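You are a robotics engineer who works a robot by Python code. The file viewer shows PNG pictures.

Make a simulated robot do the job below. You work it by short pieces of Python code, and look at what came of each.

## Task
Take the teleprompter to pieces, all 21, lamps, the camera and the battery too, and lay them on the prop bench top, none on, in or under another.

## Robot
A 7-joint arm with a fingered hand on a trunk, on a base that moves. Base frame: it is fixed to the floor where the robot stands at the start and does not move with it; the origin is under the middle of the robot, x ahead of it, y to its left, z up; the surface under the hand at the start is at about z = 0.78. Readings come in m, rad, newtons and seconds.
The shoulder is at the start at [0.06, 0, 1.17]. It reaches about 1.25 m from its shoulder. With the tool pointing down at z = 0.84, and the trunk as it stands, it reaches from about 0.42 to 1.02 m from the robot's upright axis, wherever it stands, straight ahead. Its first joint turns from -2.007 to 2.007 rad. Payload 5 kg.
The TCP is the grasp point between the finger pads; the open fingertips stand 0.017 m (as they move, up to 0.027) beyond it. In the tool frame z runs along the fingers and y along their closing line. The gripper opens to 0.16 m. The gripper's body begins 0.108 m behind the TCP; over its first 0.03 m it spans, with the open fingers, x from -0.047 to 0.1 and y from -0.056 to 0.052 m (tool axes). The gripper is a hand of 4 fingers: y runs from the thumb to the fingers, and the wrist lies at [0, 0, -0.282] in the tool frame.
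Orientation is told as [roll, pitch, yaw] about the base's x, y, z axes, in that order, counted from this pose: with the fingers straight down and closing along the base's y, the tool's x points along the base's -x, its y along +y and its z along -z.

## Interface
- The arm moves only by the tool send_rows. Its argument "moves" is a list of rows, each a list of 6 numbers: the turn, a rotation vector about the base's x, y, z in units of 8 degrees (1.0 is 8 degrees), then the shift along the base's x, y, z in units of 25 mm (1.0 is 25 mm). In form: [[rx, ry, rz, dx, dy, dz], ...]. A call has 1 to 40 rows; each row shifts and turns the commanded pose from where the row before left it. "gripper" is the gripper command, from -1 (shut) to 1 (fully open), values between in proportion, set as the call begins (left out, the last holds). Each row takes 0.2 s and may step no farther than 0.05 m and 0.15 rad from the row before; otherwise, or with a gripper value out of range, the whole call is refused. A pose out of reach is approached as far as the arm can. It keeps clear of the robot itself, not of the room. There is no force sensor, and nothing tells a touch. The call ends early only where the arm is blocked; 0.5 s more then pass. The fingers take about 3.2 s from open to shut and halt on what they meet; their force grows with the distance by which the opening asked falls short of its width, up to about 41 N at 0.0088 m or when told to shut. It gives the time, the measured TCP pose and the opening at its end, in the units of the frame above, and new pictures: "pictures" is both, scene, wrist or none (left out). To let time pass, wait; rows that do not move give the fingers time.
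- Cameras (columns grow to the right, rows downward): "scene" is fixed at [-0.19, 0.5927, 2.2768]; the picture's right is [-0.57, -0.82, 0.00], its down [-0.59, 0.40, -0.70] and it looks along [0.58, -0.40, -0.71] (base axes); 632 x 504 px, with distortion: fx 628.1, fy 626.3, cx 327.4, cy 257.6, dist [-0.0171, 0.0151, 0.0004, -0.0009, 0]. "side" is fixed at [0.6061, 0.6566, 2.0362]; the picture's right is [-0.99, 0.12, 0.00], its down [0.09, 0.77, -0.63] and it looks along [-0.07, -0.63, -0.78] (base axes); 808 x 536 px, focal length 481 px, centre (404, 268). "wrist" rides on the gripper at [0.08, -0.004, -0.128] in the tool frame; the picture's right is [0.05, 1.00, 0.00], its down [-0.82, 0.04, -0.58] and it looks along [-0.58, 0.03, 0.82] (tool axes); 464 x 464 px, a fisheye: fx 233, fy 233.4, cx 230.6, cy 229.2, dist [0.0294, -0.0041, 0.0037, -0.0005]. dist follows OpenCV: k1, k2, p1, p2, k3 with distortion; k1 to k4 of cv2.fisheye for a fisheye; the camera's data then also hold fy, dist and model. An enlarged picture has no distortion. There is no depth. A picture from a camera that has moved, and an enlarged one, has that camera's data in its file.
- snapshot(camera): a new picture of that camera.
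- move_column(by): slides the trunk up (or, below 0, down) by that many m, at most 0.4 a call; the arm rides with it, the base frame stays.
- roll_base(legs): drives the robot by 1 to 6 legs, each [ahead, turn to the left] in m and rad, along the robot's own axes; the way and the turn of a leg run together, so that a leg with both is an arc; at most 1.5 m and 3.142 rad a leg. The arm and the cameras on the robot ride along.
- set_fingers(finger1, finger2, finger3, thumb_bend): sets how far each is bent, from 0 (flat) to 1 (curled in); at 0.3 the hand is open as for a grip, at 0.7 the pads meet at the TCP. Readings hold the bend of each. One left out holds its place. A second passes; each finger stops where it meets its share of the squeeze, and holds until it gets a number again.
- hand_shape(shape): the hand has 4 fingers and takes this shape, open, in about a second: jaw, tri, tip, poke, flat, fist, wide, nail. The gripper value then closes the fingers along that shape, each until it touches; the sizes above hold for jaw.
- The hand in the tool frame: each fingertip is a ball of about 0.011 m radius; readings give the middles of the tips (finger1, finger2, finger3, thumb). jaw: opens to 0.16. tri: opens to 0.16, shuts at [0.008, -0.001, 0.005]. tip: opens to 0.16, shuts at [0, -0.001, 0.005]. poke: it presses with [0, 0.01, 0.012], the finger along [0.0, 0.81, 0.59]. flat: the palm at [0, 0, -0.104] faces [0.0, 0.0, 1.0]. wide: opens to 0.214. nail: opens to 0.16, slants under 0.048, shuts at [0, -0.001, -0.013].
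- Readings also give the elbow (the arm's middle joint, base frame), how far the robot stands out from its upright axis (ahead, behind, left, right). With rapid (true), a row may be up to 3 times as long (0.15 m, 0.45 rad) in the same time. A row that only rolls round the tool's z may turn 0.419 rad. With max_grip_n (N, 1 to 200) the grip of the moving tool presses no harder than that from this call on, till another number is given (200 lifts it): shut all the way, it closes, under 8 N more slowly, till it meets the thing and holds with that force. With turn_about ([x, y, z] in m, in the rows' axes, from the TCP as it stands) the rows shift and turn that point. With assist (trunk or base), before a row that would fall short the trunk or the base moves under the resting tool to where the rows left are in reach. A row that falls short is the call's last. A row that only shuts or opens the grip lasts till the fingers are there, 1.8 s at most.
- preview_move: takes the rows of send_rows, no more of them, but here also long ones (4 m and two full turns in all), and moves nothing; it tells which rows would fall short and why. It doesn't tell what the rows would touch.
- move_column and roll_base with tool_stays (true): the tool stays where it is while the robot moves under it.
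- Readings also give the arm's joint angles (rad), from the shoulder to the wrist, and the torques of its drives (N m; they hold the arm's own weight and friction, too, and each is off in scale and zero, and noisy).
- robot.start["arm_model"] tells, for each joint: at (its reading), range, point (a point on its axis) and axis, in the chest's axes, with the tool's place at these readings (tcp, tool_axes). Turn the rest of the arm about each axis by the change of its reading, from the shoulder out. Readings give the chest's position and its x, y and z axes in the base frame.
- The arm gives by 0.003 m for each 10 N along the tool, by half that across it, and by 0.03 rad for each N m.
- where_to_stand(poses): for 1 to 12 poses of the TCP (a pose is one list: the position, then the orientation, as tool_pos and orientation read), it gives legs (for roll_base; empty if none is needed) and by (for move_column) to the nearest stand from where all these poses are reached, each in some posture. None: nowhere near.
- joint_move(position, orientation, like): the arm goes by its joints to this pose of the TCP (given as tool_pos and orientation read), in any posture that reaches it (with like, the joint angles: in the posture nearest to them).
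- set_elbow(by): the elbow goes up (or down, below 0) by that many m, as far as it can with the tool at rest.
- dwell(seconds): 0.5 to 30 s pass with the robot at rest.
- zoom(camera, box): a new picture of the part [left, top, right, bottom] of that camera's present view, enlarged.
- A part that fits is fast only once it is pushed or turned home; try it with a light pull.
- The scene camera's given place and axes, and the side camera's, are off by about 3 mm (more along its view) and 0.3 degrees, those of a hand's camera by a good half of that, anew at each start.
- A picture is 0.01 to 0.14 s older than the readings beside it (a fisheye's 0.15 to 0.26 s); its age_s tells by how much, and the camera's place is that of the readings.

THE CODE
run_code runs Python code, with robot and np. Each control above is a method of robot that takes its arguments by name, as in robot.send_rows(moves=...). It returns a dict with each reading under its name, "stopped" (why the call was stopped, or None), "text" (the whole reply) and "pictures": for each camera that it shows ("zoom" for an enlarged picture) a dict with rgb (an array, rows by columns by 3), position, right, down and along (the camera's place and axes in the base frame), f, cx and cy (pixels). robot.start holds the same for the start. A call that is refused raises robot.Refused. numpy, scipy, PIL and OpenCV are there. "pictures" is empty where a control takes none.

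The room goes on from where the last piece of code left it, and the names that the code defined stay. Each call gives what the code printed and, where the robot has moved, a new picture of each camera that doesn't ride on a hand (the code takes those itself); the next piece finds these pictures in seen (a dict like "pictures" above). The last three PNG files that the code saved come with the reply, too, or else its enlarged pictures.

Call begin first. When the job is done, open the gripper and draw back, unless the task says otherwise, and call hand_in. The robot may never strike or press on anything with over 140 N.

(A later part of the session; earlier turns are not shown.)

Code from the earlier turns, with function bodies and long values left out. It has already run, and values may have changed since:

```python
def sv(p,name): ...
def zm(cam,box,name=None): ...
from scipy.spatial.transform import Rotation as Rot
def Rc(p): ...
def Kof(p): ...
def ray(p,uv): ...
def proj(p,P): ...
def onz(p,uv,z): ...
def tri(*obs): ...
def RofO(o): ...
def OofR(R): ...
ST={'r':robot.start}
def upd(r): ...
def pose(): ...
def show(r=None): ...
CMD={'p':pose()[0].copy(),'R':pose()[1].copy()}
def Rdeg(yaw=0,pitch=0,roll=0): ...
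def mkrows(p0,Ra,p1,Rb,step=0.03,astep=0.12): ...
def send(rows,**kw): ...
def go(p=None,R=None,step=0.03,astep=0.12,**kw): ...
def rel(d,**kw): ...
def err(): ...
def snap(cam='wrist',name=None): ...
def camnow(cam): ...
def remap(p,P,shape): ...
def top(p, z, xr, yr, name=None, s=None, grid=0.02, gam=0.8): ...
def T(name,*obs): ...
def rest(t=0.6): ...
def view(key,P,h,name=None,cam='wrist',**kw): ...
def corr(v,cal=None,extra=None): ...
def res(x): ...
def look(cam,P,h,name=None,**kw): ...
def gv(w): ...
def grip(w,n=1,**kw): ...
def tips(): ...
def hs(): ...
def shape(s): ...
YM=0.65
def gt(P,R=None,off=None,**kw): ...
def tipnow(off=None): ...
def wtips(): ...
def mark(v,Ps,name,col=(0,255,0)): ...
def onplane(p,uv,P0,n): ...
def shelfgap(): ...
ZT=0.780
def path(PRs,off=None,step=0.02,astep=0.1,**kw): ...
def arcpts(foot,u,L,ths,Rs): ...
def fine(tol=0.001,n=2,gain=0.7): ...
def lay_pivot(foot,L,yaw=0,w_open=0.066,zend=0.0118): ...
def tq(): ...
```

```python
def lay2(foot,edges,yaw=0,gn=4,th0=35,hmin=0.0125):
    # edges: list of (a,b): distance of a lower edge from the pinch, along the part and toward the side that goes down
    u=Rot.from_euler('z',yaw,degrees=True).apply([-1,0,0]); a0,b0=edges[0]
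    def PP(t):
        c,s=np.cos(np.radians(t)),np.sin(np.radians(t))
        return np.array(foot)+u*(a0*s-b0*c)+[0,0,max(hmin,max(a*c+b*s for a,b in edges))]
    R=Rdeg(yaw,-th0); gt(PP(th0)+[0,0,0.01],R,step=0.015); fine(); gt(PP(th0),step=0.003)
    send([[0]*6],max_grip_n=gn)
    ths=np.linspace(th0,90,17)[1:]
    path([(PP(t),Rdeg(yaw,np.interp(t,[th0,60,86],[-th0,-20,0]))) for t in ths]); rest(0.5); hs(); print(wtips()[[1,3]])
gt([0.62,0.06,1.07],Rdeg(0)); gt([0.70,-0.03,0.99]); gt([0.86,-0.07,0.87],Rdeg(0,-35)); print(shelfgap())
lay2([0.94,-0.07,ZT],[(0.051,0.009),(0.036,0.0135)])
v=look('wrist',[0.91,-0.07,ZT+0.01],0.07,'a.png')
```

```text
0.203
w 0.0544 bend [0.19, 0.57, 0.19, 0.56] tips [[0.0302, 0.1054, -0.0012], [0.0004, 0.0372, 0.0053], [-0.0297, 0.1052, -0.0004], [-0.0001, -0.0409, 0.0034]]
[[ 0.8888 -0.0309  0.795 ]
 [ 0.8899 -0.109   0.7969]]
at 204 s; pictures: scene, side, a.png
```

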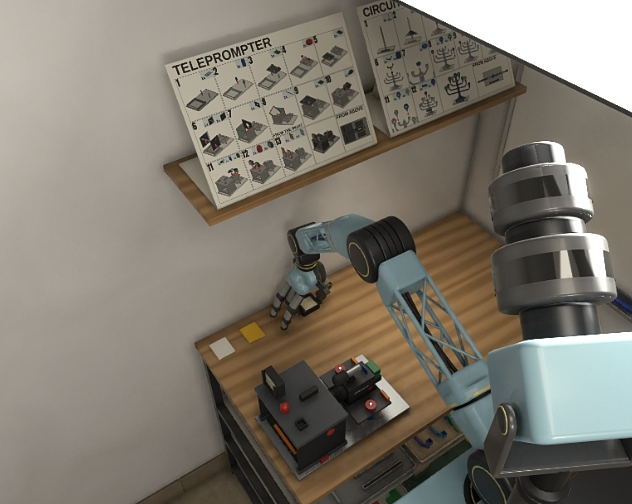

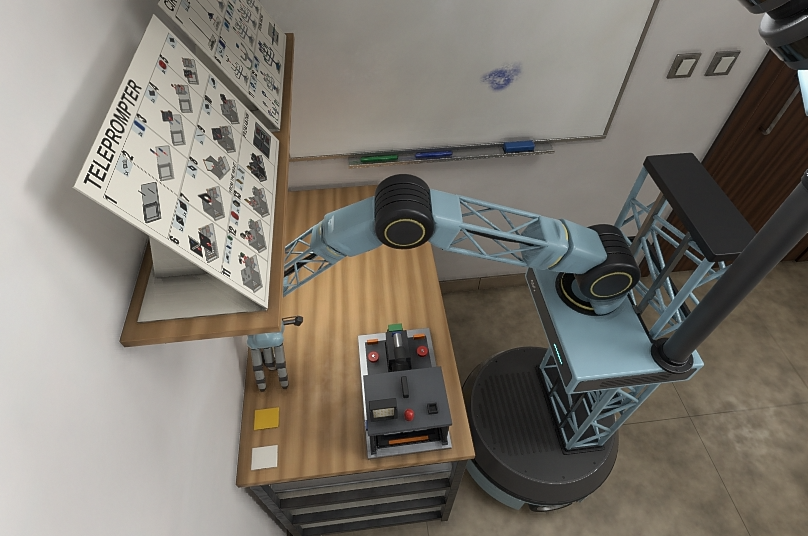

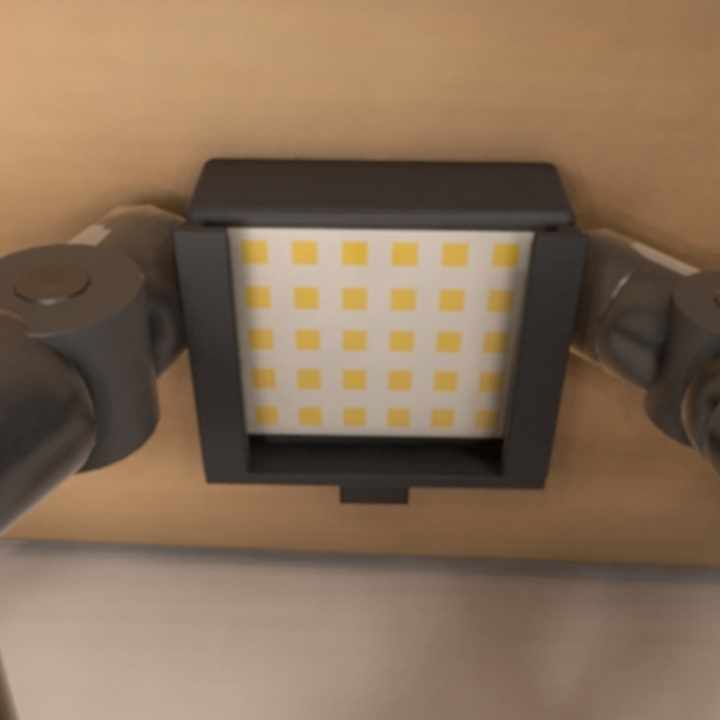

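```python
rel([0,0,-0.001]); grip(0.064); rest(0.5); grip(0.076)
rel([0,0,0.08],step=0.015); rest()
v=look('wrist',[0.91,-0.07,ZT+0.01],0.07,'a.png')
gt([0.70,-0.02,1.0]); gt([0.65,0.08,1.07],Rdeg(30)); gt([0.597,0.216,1.07],Rdeg(60)); gt([0.597,0.216,1.04],Rdeg(90+YM)); fine(); show(); print(tipnow())
v=look('wrist',[0.597,0.215,0.985],0.07)
mark(v,[[0.5667,0.2034,1.0055],[0.6273,0.204,1.0055],[0.5667,0.2034,0.954],[0.6273,0.204,0.954],*wtips()[[1,3]]],'b.png')
```

```text
t 219.0 pos [0.5968 0.2159 1.0449] ori [-0.1  0.1 90.8] w 0.0752 stop None q [-0.09  0.39  0.35  1.98 -0.18  0.8  -2.61]
[0.5978 0.2159 1.0399]
at 219 s; pictures: scene, side, a.png, b.png
```

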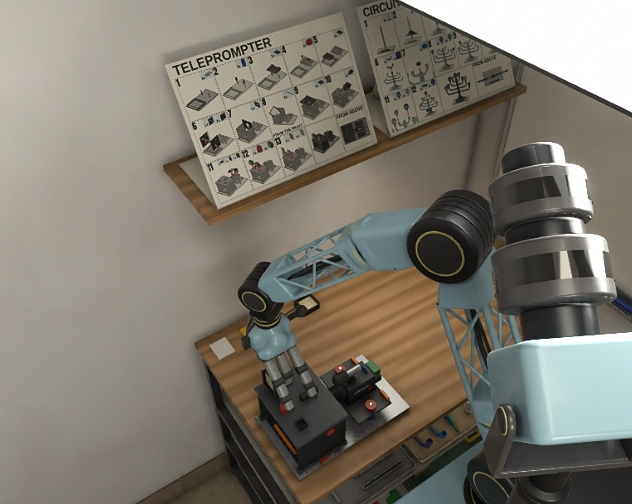

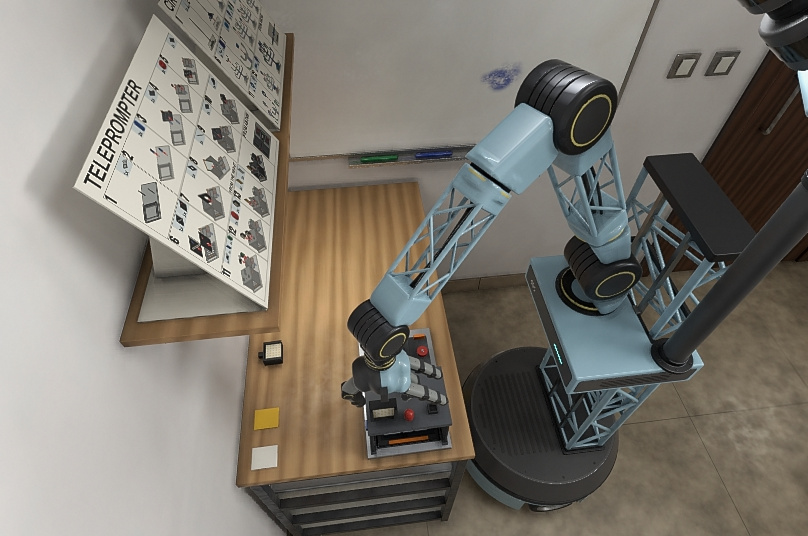

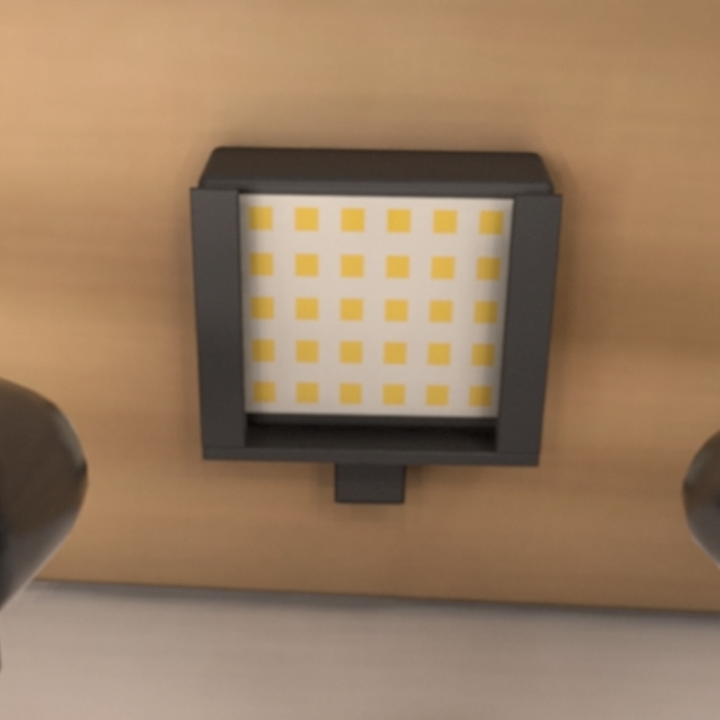

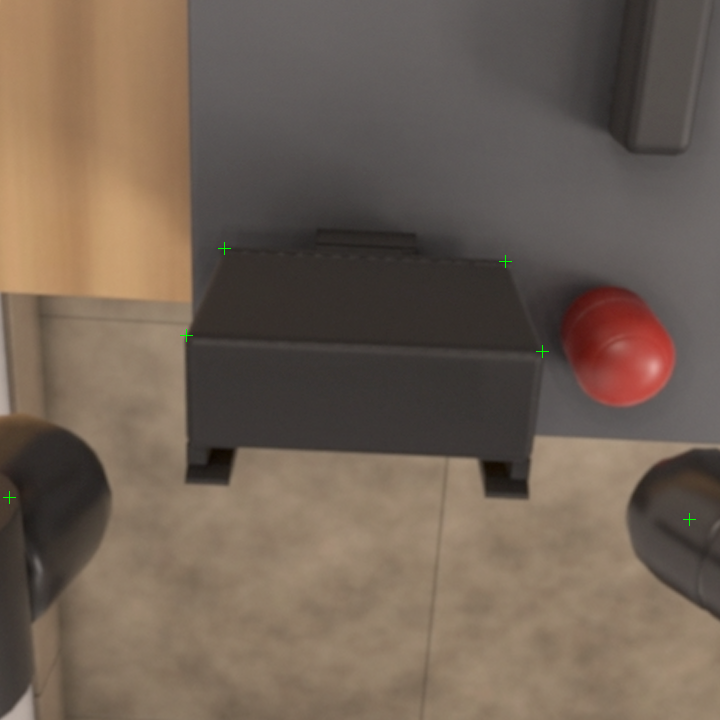

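```python
def pull(d=(0,0,1),n=6,s=0.002,maxlag=0.009,done=0.006):
    d=np.array(d,float); d/=np.linalg.norm(d); p0=pose()[0]; c0=CMD['p'].copy()
    for i in range(n):
        rel(d*s); rest(0.5); mv=(pose()[0]-p0)@d; lag=(CMD['p']-c0)@d-mv
        print('moved %.4f lag %.4f w %.4f'%(mv,lag,ST['r']['gripper_width']),tq()[[1,3]])
        if lag>maxlag or mv>done: break
    return mv
gt([0.597,0.2165,0.9905],step=0.01); fine(); print(tipnow())
r=send([[0]*6],gripper=-1,max_grip_n=15); rest(1.0); hs()
pull()
v=look('wrist',tipnow()-[0,0,0.02],0.07,'a.png');look('side',[0.597,0.215,0.97],0.07,'b.png')
```

```text
[0.5977 0.2167 0.9899]
w 0.0569 bend [0.23, 0.56, 0.23, 0.55] tips [[0.0299, 0.0988, 0.0037], [0.0003, 0.0386, 0.0054], [-0.0305, 0.0989, 0.0044], [0.0006, -0.0404, 0.0043]]
moved 0.0004 lag 0.0016 w 0.0568 [-34.81 -13.35]
moved 0.0006 lag 0.0034 w 0.0568 [-36.94 -15.78]
moved 0.0057 lag 0.0003 w 0.0565 [-32.96 -12.75]
moved 0.0069 lag 0.0011 w 0.0565 [-33.08 -12.68]
at 228 s; pictures: scene, side, a.png, b.png
```

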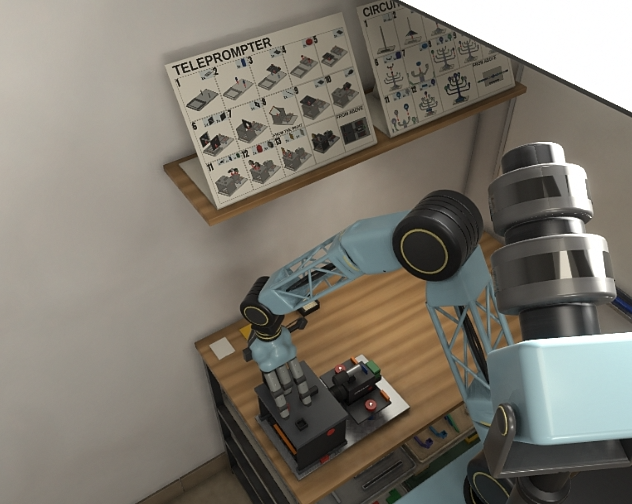

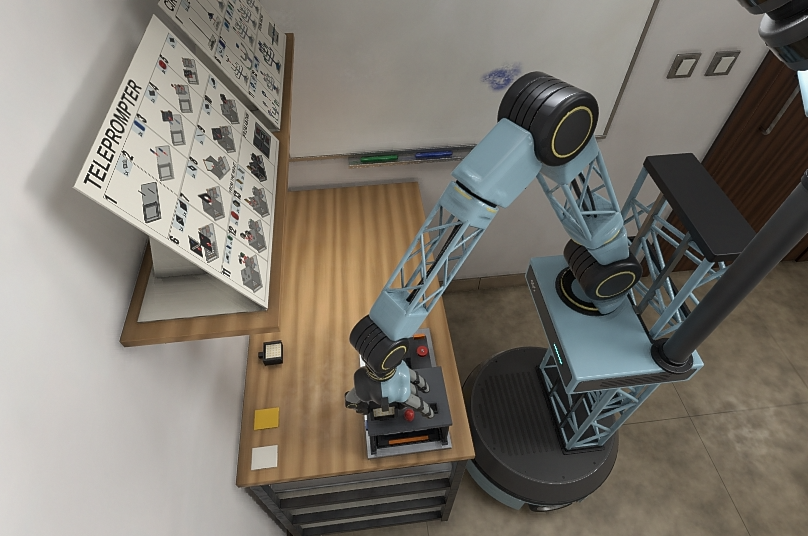

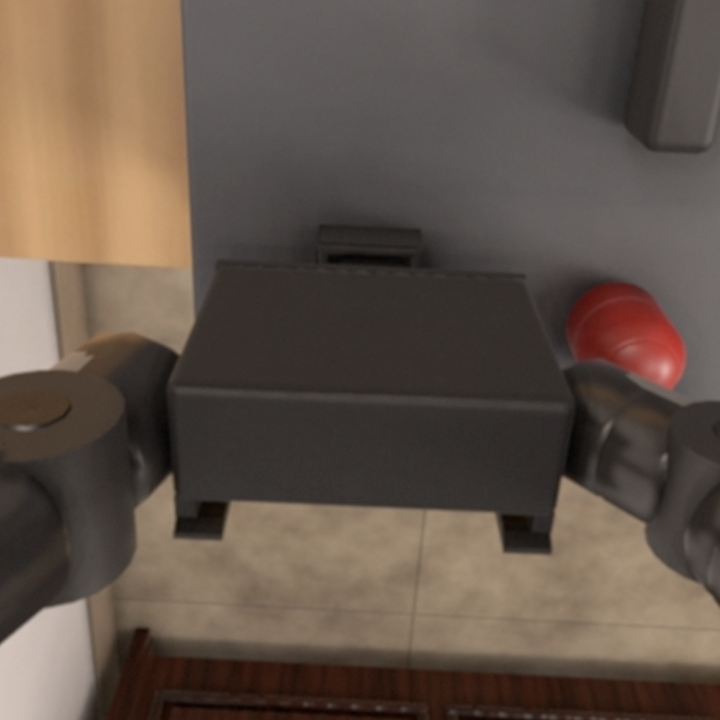

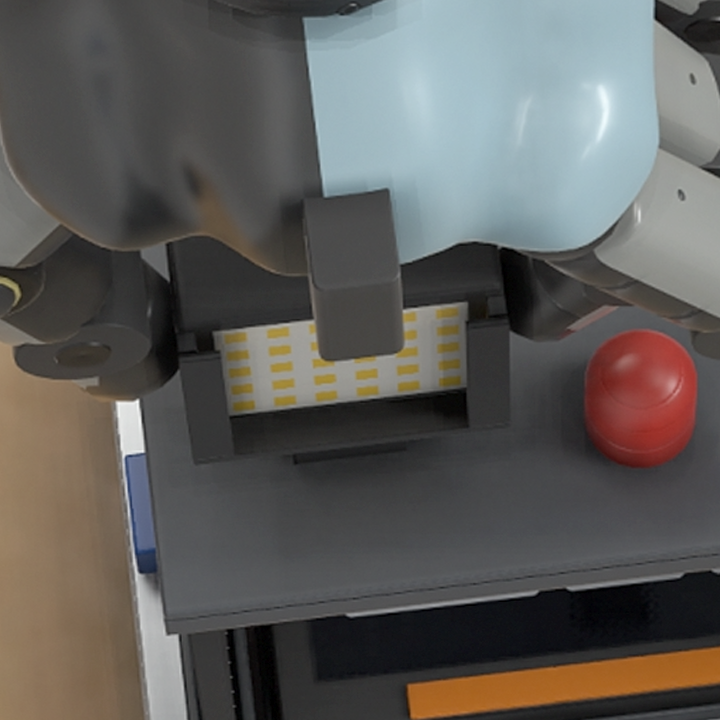

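```python
rel([0,0,0.015],step=0.004); gt([0.60,0.2,1.06]); gt([0.64,0.09,1.06],Rdeg(0)); gt([0.70,0.035,0.99]); gt([0.86,0.035,0.89],Rdeg(0,-35)); print(shelfgap())
lay2([0.94,0.035,ZT],[(0.051,0.009),(0.036,0.0135)])
rel([0,0,-0.001]); grip(0.064); rest(0.5); grip(0.070)
rel([0,0,0.08],step=0.015); rest()
v=look('wrist',[0.91,0.03,ZT+0.01],0.12,'a.png')
gt([0.70,0.035,1.0],gripper=gv(0.04)); gt([0.60,0.15,1.03],Rdeg(-60)); gt([0.539,0.2235,1.02],Rdeg(-90+YM)); gt([0.539,0.2235,0.99]); fine(); show(); print(tipnow())
v=look('wrist',[0.539,0.223,0.955],0.04); TV=v
mark(v,[[0.539,0.223,0.968],[0.539,0.234,0.938],[0.528,0.223,0.95],[0.550,0.223,0.95],*wtips()[[1,3]]],'b.png')
```

```text
0.197
w 0.0558 bend [0.19, 0.57, 0.2, 0.55] tips [[0.0303, 0.1032, 0.0005], [-0.0002, 0.0376, 0.0058], [-0.0302, 0.1048, -0.0003], [-0.0002, -0.0409, 0.003]]
[[ 0.8875  0.0744  0.7942]
 [ 0.8877 -0.0041  0.797 ]]
t 258.8 pos [0.5409 0.2237 0.9951] ori [  0.    0.1 -89.2] w 0.0396 stop None q [-0.68  0.38 -0.29  2.13  0.18  0.65  0.26]
[0.5399 0.2237 0.9901]
at 259 s; pictures: scene, side, a.png, b.png
```

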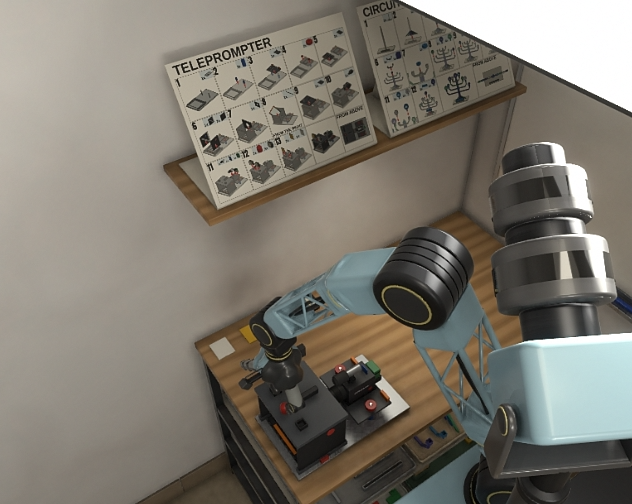

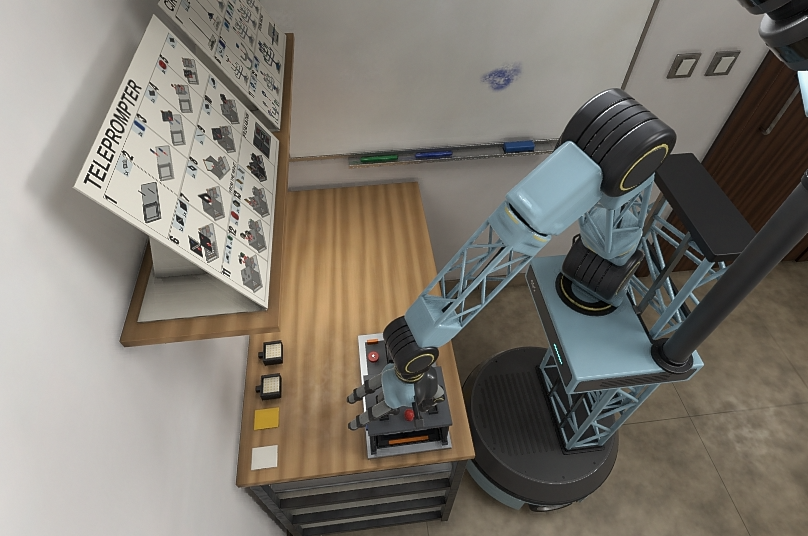

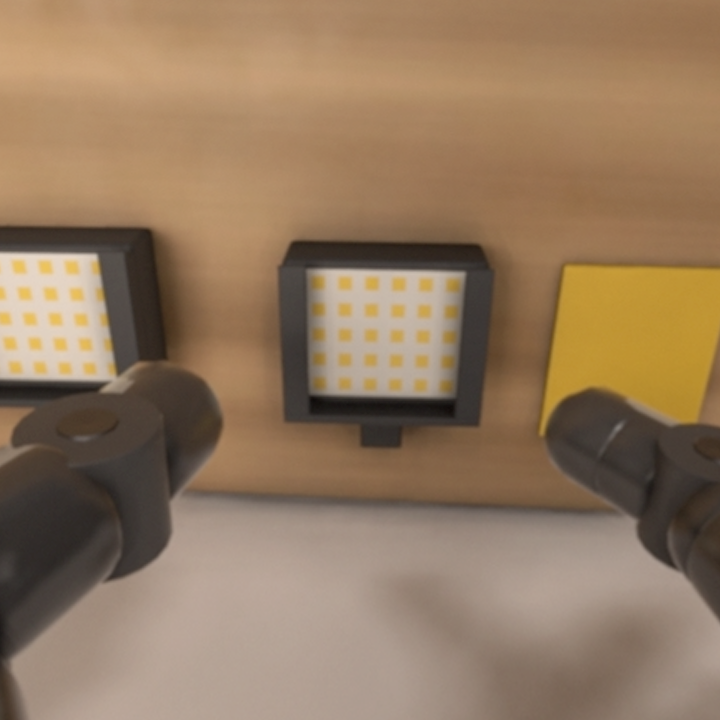

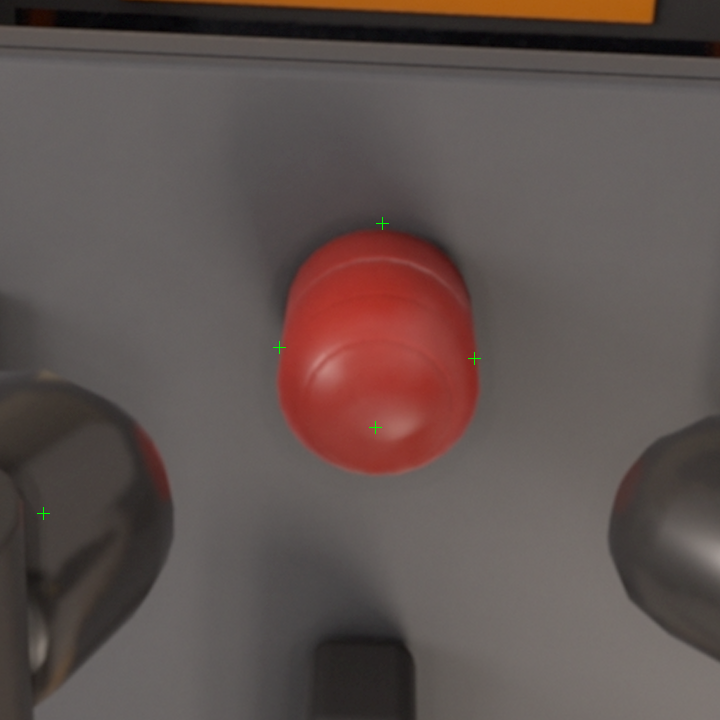

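```python
grip(0.033); gt([0.539,0.2225,0.9525],step=0.008); fine(); print(tipnow(),wtips())
r=send([[0]*6],gripper=-1,max_grip_n=14); rest(1.0); hs(); ZG=tipnow()[2]; print(ZG)
pull()
v=look('wrist',tipnow(),0.04,'a.png')
```

```text
[0.5385 0.2226 0.9531] [[0.664  0.2536 0.9729]
 [0.5666 0.2226 0.9525]
 [0.6648 0.1933 0.9739]
 [0.511  0.2221 0.9546]]
w 0.0182 bend [0.26, 0.66, 0.26, 0.65] tips [[0.0298, 0.0963, 0.0043], [0.0006, 0.018, 0.0066], [-0.0297, 0.0966, 0.0046], [0.0, -0.0211, 0.0038]]
0.9529010024998331
moved 0.0003 lag 0.0017 w 0.0182 [-31.8  -11.97]
moved 0.0038 lag 0.0002 w 0.0182 [-32.89 -13.56]
moved 0.0044 lag 0.0016 w 0.0182 [-32.87 -13.36]
moved 0.0062 lag 0.0018 w 0.0183 [-32.7 -13.1]
at 270 s; pictures: scene, side, a.png
```

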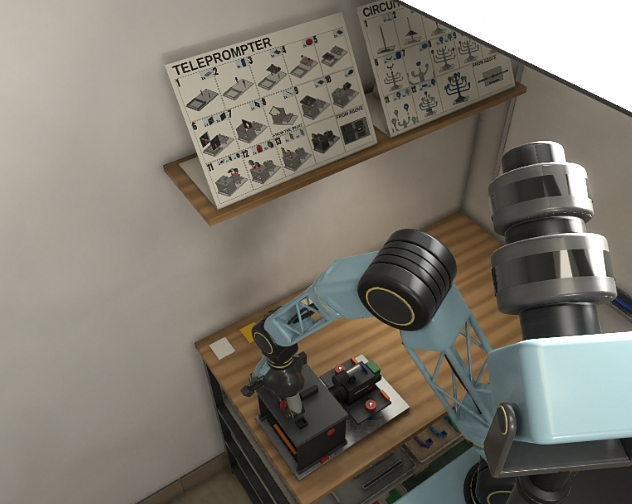

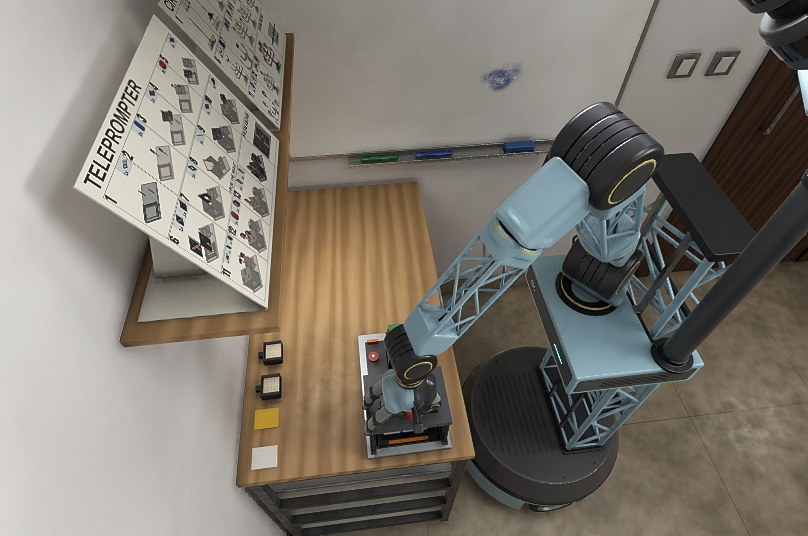

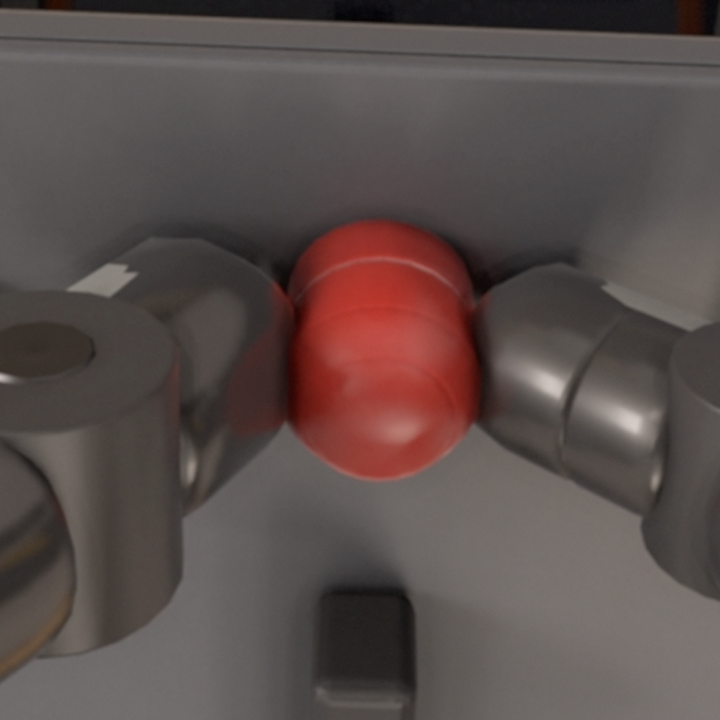

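```python
rel([0,0,0.015],step=0.004); rel([0,0,0.05]); rest(); hs()
look('side',[0.539,0.2225,0.97],0.06,'a.png'); look('wrist',[0.539,0.2225,0.96],0.05,'b.png')
send([[0]*6],max_grip_n=6)
gt([0.64,0.2,1.02],Rdeg(0)); gt([0.72,0.2,0.99],Rdeg(45)); gt([0.82,0.24,0.98],Rdeg(90)); print(shelfgap())
def setdown(P,R=None,s=0.004):
    P=np.array(P,float); gt(P+[0,0,0.02],R,step=0.02); fine(); gt(P+[0,0,0.003],step=s); rest(0.5)
    dz=P[2]-tipnow()[2]; rel([0,0,dz-0.0003]); rest(0.5); print('target',P,'now',tipnow(),tq()[[1,3]])
setdown([0.82,0.24,ZT+ZG-0.938])
look('wrist',tipnow(),0.04,'c.png')
```

```text
w 0.0175 bend [0.27, 0.66, 0.27, 0.66] tips [[0.0297, 0.094, 0.0041], [0.0005, 0.0186, 0.0062], [-0.0302, 0.0943, 0.0038], [0.0, -0.0211, 0.0038]]
0.074
target [0.82   0.24   0.7949] now [0.8206 0.2403 0.7947] [-50.58 -12.46]
at 287 s; pictures: scene, side, a.png, b.png, c.png
```

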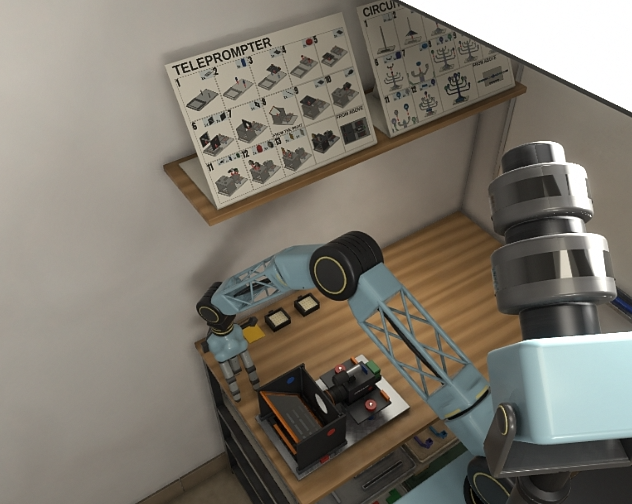

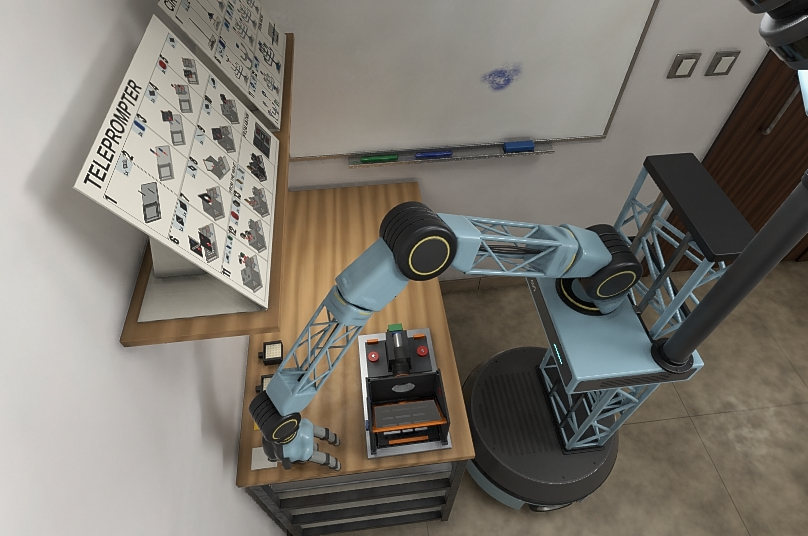

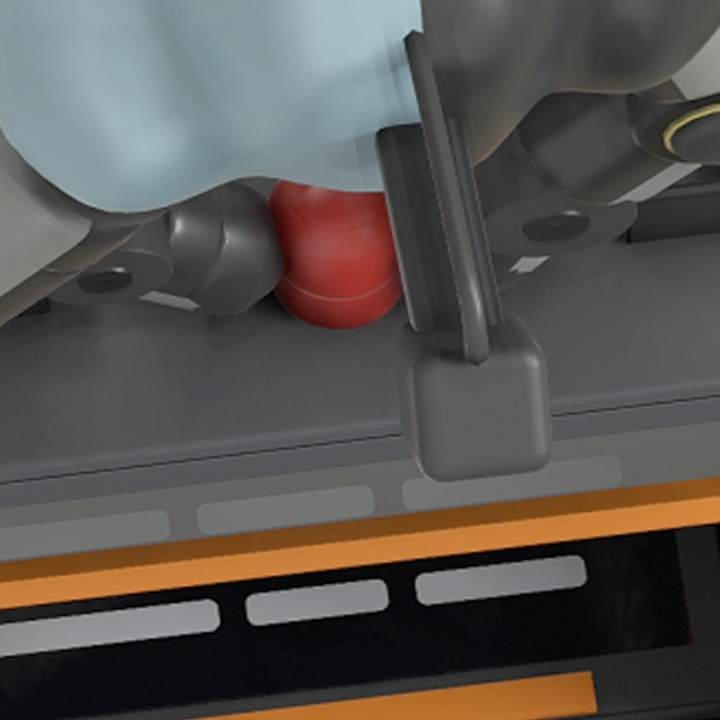

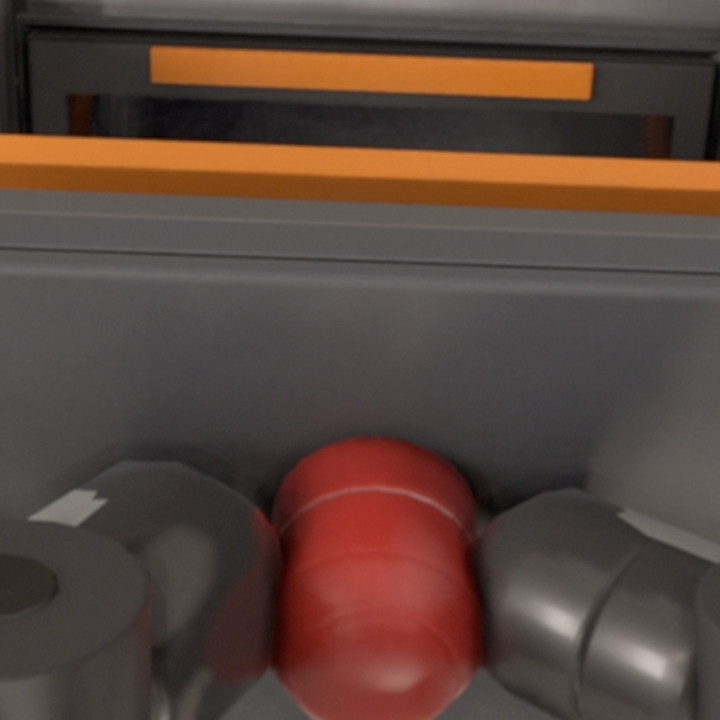

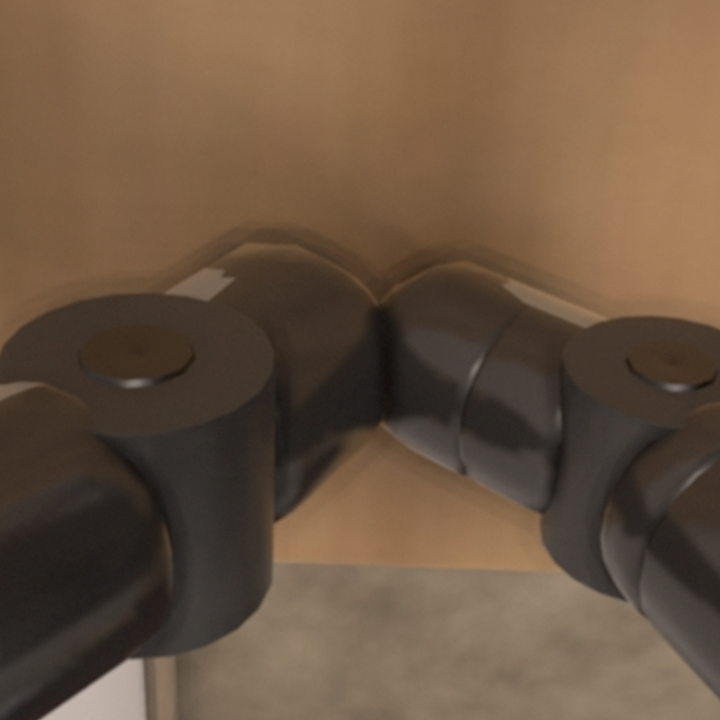

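```python
hs(); rel([0,0,0.1],gripper=gv(0.1)); rest(); 
snap('wrist','a.png')
zm('side',[200,380,520,536],'b.png'); zm('scene',[120,330,340,504],'c.png')
```

```text
w 0.0 bend [0.27, 0.71, 0.27, 0.7] tips [[0.031, 0.0934, 0.0049], [0.0007, 0.0073, 0.0057], [-0.0302, 0.0938, 0.0036], [-0.0005, -0.0112, 0.0048]]
at 289 s; pictures: scene, side, a.png, b.png, c.png
```

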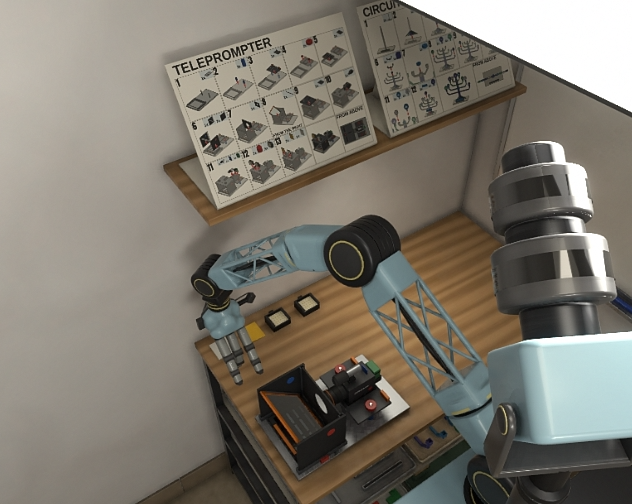

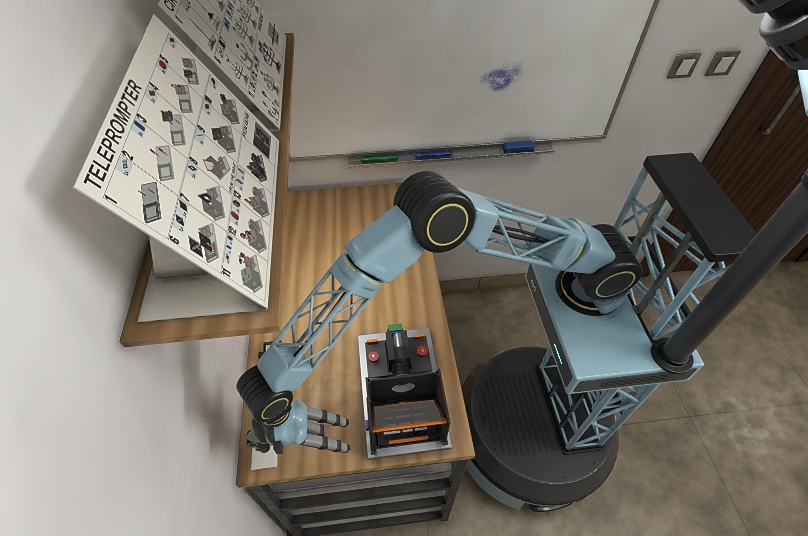

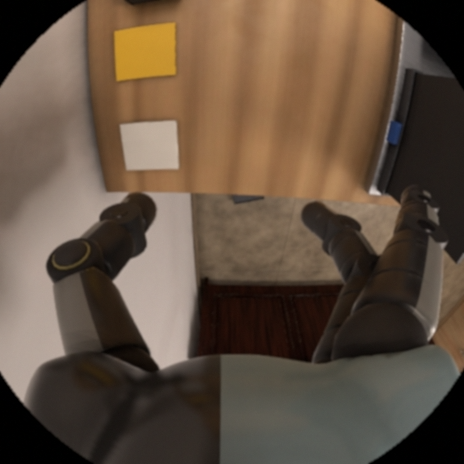

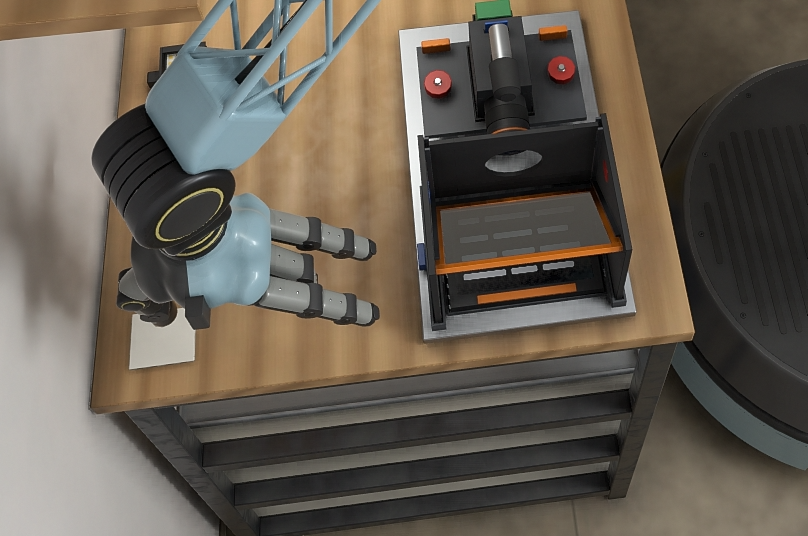

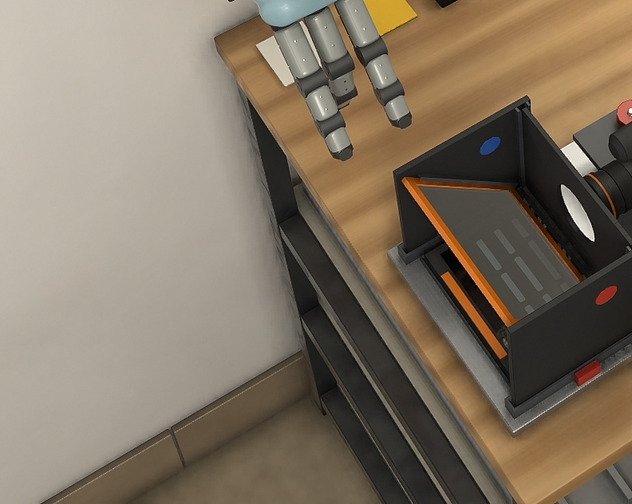

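```python
W=snap('wrist'); print(onz(W,(245,198),0.0))
gt([0.76,0.42,0.92],Rdeg(0)); rest(); show()
W=snap('wrist','a.png')
F1=look('wrist',[0.82,0.6,0.0],0.35,'b.png')
```

```text
[0.7242 0.6913 0.    ]
t 292.9 pos [0.7604 0.4212 0.9256] ori [ 0.  -0.1 -0.2] w 0.0973 stop None q [-0.55  0.91 -0.02  1.3   0.02  0.94 -1.04]
at 293 s; pictures: scene, side, a.png, b.png
```

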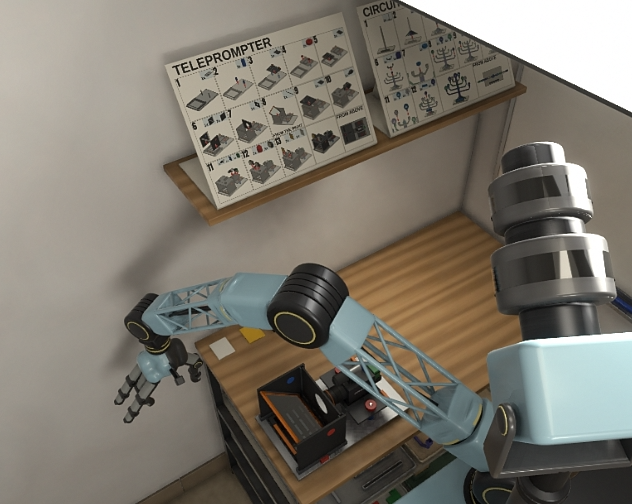

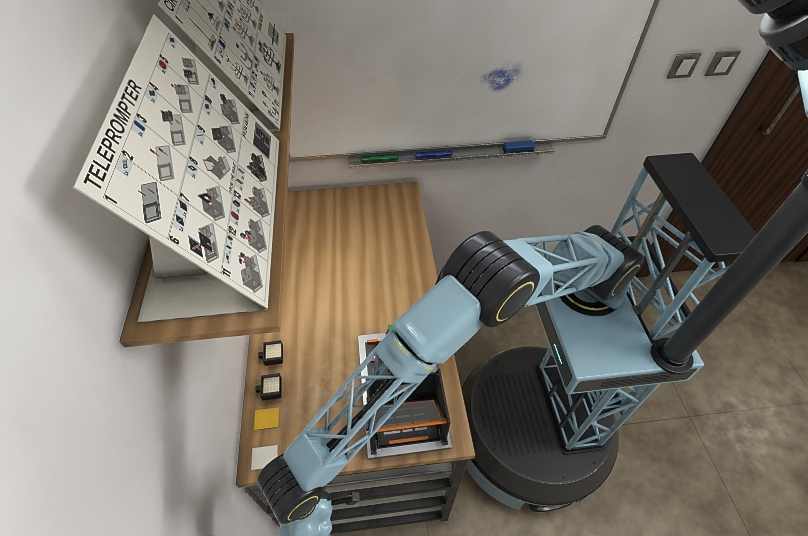

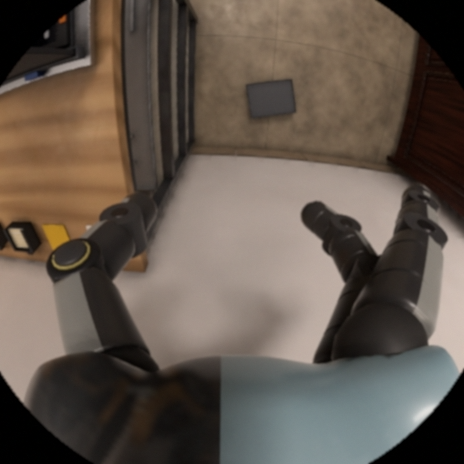

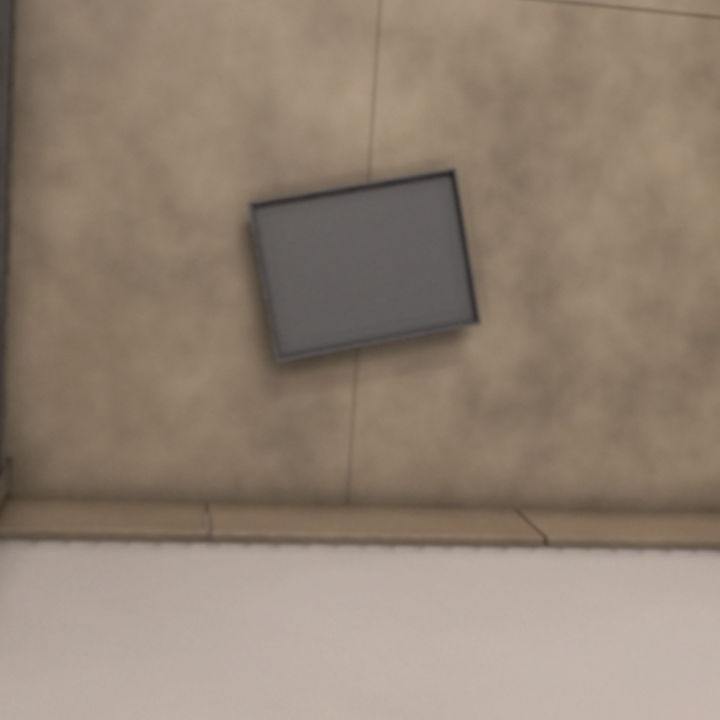

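```python
W['cam']='wrist'; W['tool']=pose(); Wc=corr(W)
for uv in [(388,160),(415,40),(190,153),(195,20),(300,160)]: print(uv,onz(Wc,uv,0.0))
print([onz(F1,u,0.025) for u in [(250,204),(455,169),(481,322),(278,361)]])
gt([0.55,0.55,1.0],Rdeg(-90)); rest(); show()
W2=snap('wrist','a.png'); W2['cam']='wrist'; W2['tool']=pose(); W2=corr(W2)
F2=look('wrist',[0.73,0.61,0.0],0.2,'b.png')
gt([0.35,0.55,1.0],Rdeg(-180)); rest(); show()
W3=snap('wrist','c.png'); W3['cam']='wrist'; W3['tool']=pose(); W3=corr(W3)
```

```text
(388, 160) [0.9301 1.2776 0.    ]
(415, 40) [0.2693 1.2927 0.    ]
(190, 153) [0.9943 0.2497 0.    ]
(195, 20) [0.3949 0.266  0.    ]
(300, 160) [0.9987 0.7716 0.    ]
[array([0.6751, 0.4864, 0.025 ]), array([0.6298, 0.6761, 0.025 ]), array([0.7724, 0.7131, 0.025 ]), array([0.8186, 0.5201, 0.025 ])]
t 296.7 pos [0.5504 0.5497 1.0051] ori [  0.2   0.  -90.2] w 0.0973 stop None q [-1.12  0.71 -0.41  1.56  0.33  0.94  0.61]
t 300.4 pos [0.3493 0.5488 1.0048] ori [  -0.3    0.  -180. ] w 0.0973 stop None q [-1.7   0.63 -0.81  1.9   0.6   0.87  2.15]
at 300 s; pictures: scene, side, a.png, b.png, c.png
```

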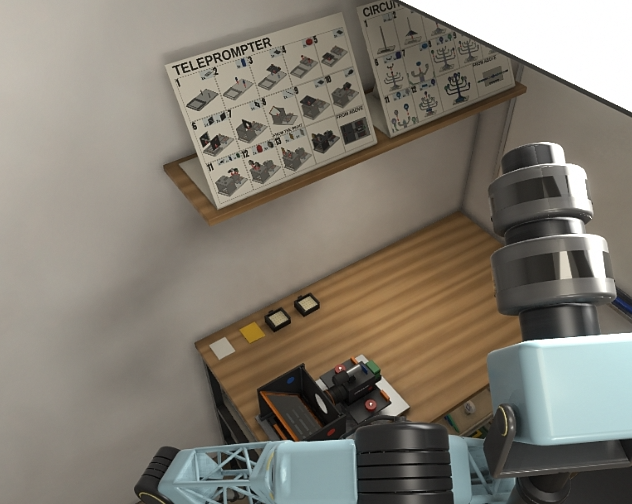

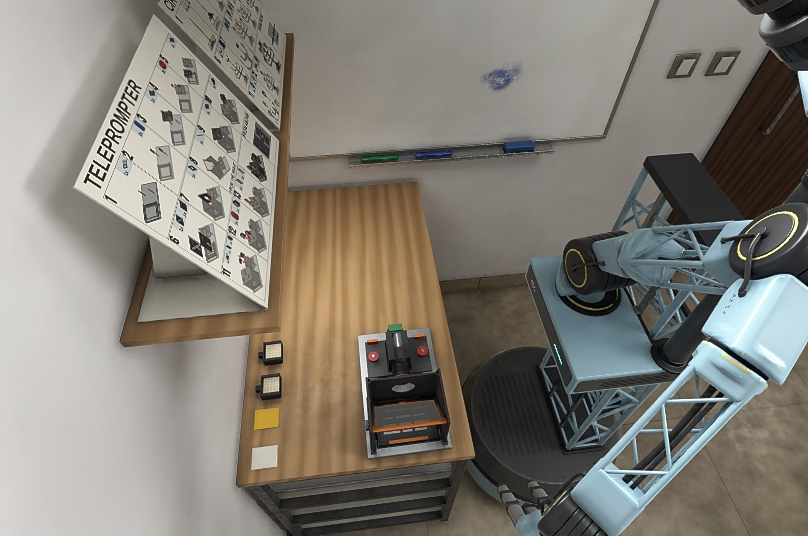

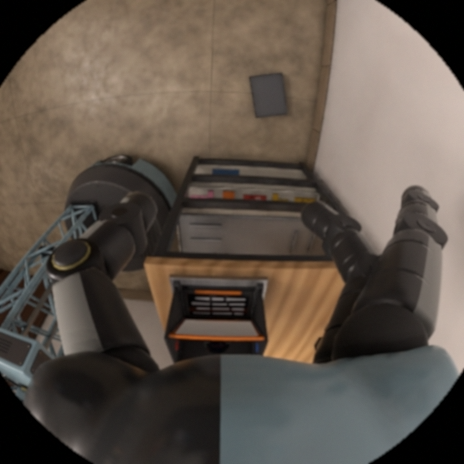

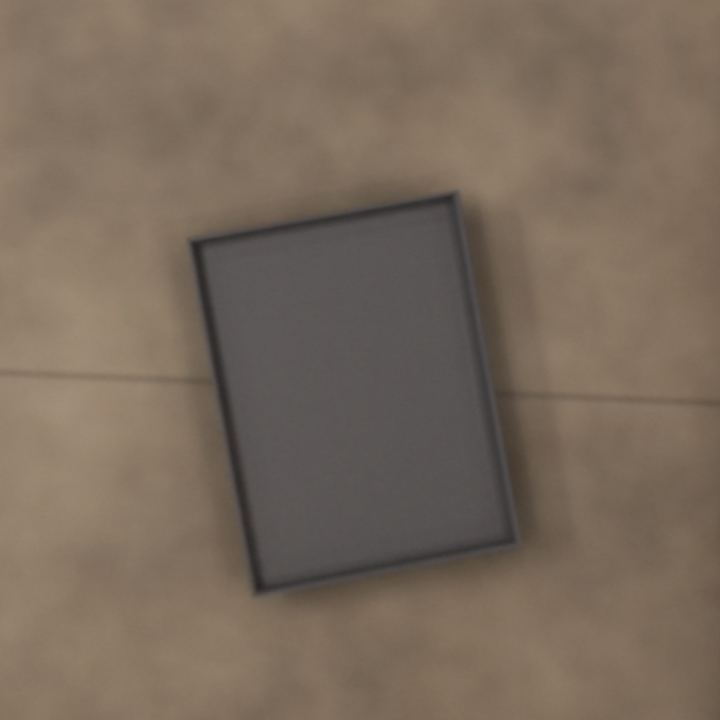

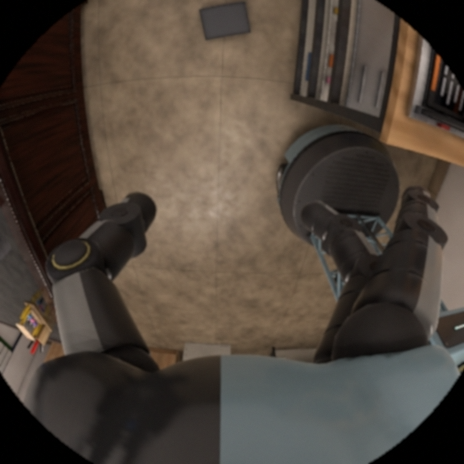

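```python
for uv in [(205,345),(100,205),(150,352),(300,350),(85,80)]: print(uv,onz(W3,uv,0.0))
for a,b in zip([(250,204),(455,169),(481,322),(278,361)],[(254,595),(189,239),(459,192),(522,546)]): print(tri((F1,a),(F2,b)))
gt([0.45,0.35,1.08],Rdeg(-90),gripper=gv(0.148)); gt([0.47,0.0,1.08],Rdeg(-90)); rest(); show(); hs(); print(ST['r']['elbow'],ST['r']['stands out'])
look('side',tipnow()+[0,0,0.05],0.14,'a.png',up=[0,0,1])
```

```text
(205, 345) [-1.8406  0.7079  0.    ]
(100, 205) [-0.2253  1.3206  0.    ]
(150, 352) [-2.1619  1.3703  0.    ]
(300, 350) [-1.9819 -0.3469  0.    ]
(85, 80) [0.5013 1.2821 0.    ]
(array([0.6754, 0.486 , 0.0339]), [0.0004, 0.0004])
(array([0.6312, 0.6737, 0.0363]), [0.001, 0.001])
(array([0.7712, 0.7054, 0.0546]), [0.0016, 0.0016])
(array([0.8161, 0.5181, 0.0514]), [0.0012, 0.0012])
t 307.1 pos [ 0.4688 -0.0015  1.0841] ori [ -0.1   0.  -90.2] w 0.1475 stop None q [-0.83  0.05 -0.86  2.34  0.06  0.77 -0.06]
w 0.1475 bend [0.02, 0.33, 0.02, 0.33] tips [[0.0299, 0.1242, -0.0149], [-0.0002, 0.0841, 0.0059], [-0.0301, 0.1255, -0.0154], [0.0002, -0.0866, 0.004]]
[0.1181, 0.018, 1.6693] [0.609, 0.31, 0.35, 0.35]
at 307 s; pictures: scene, side, a.png
```

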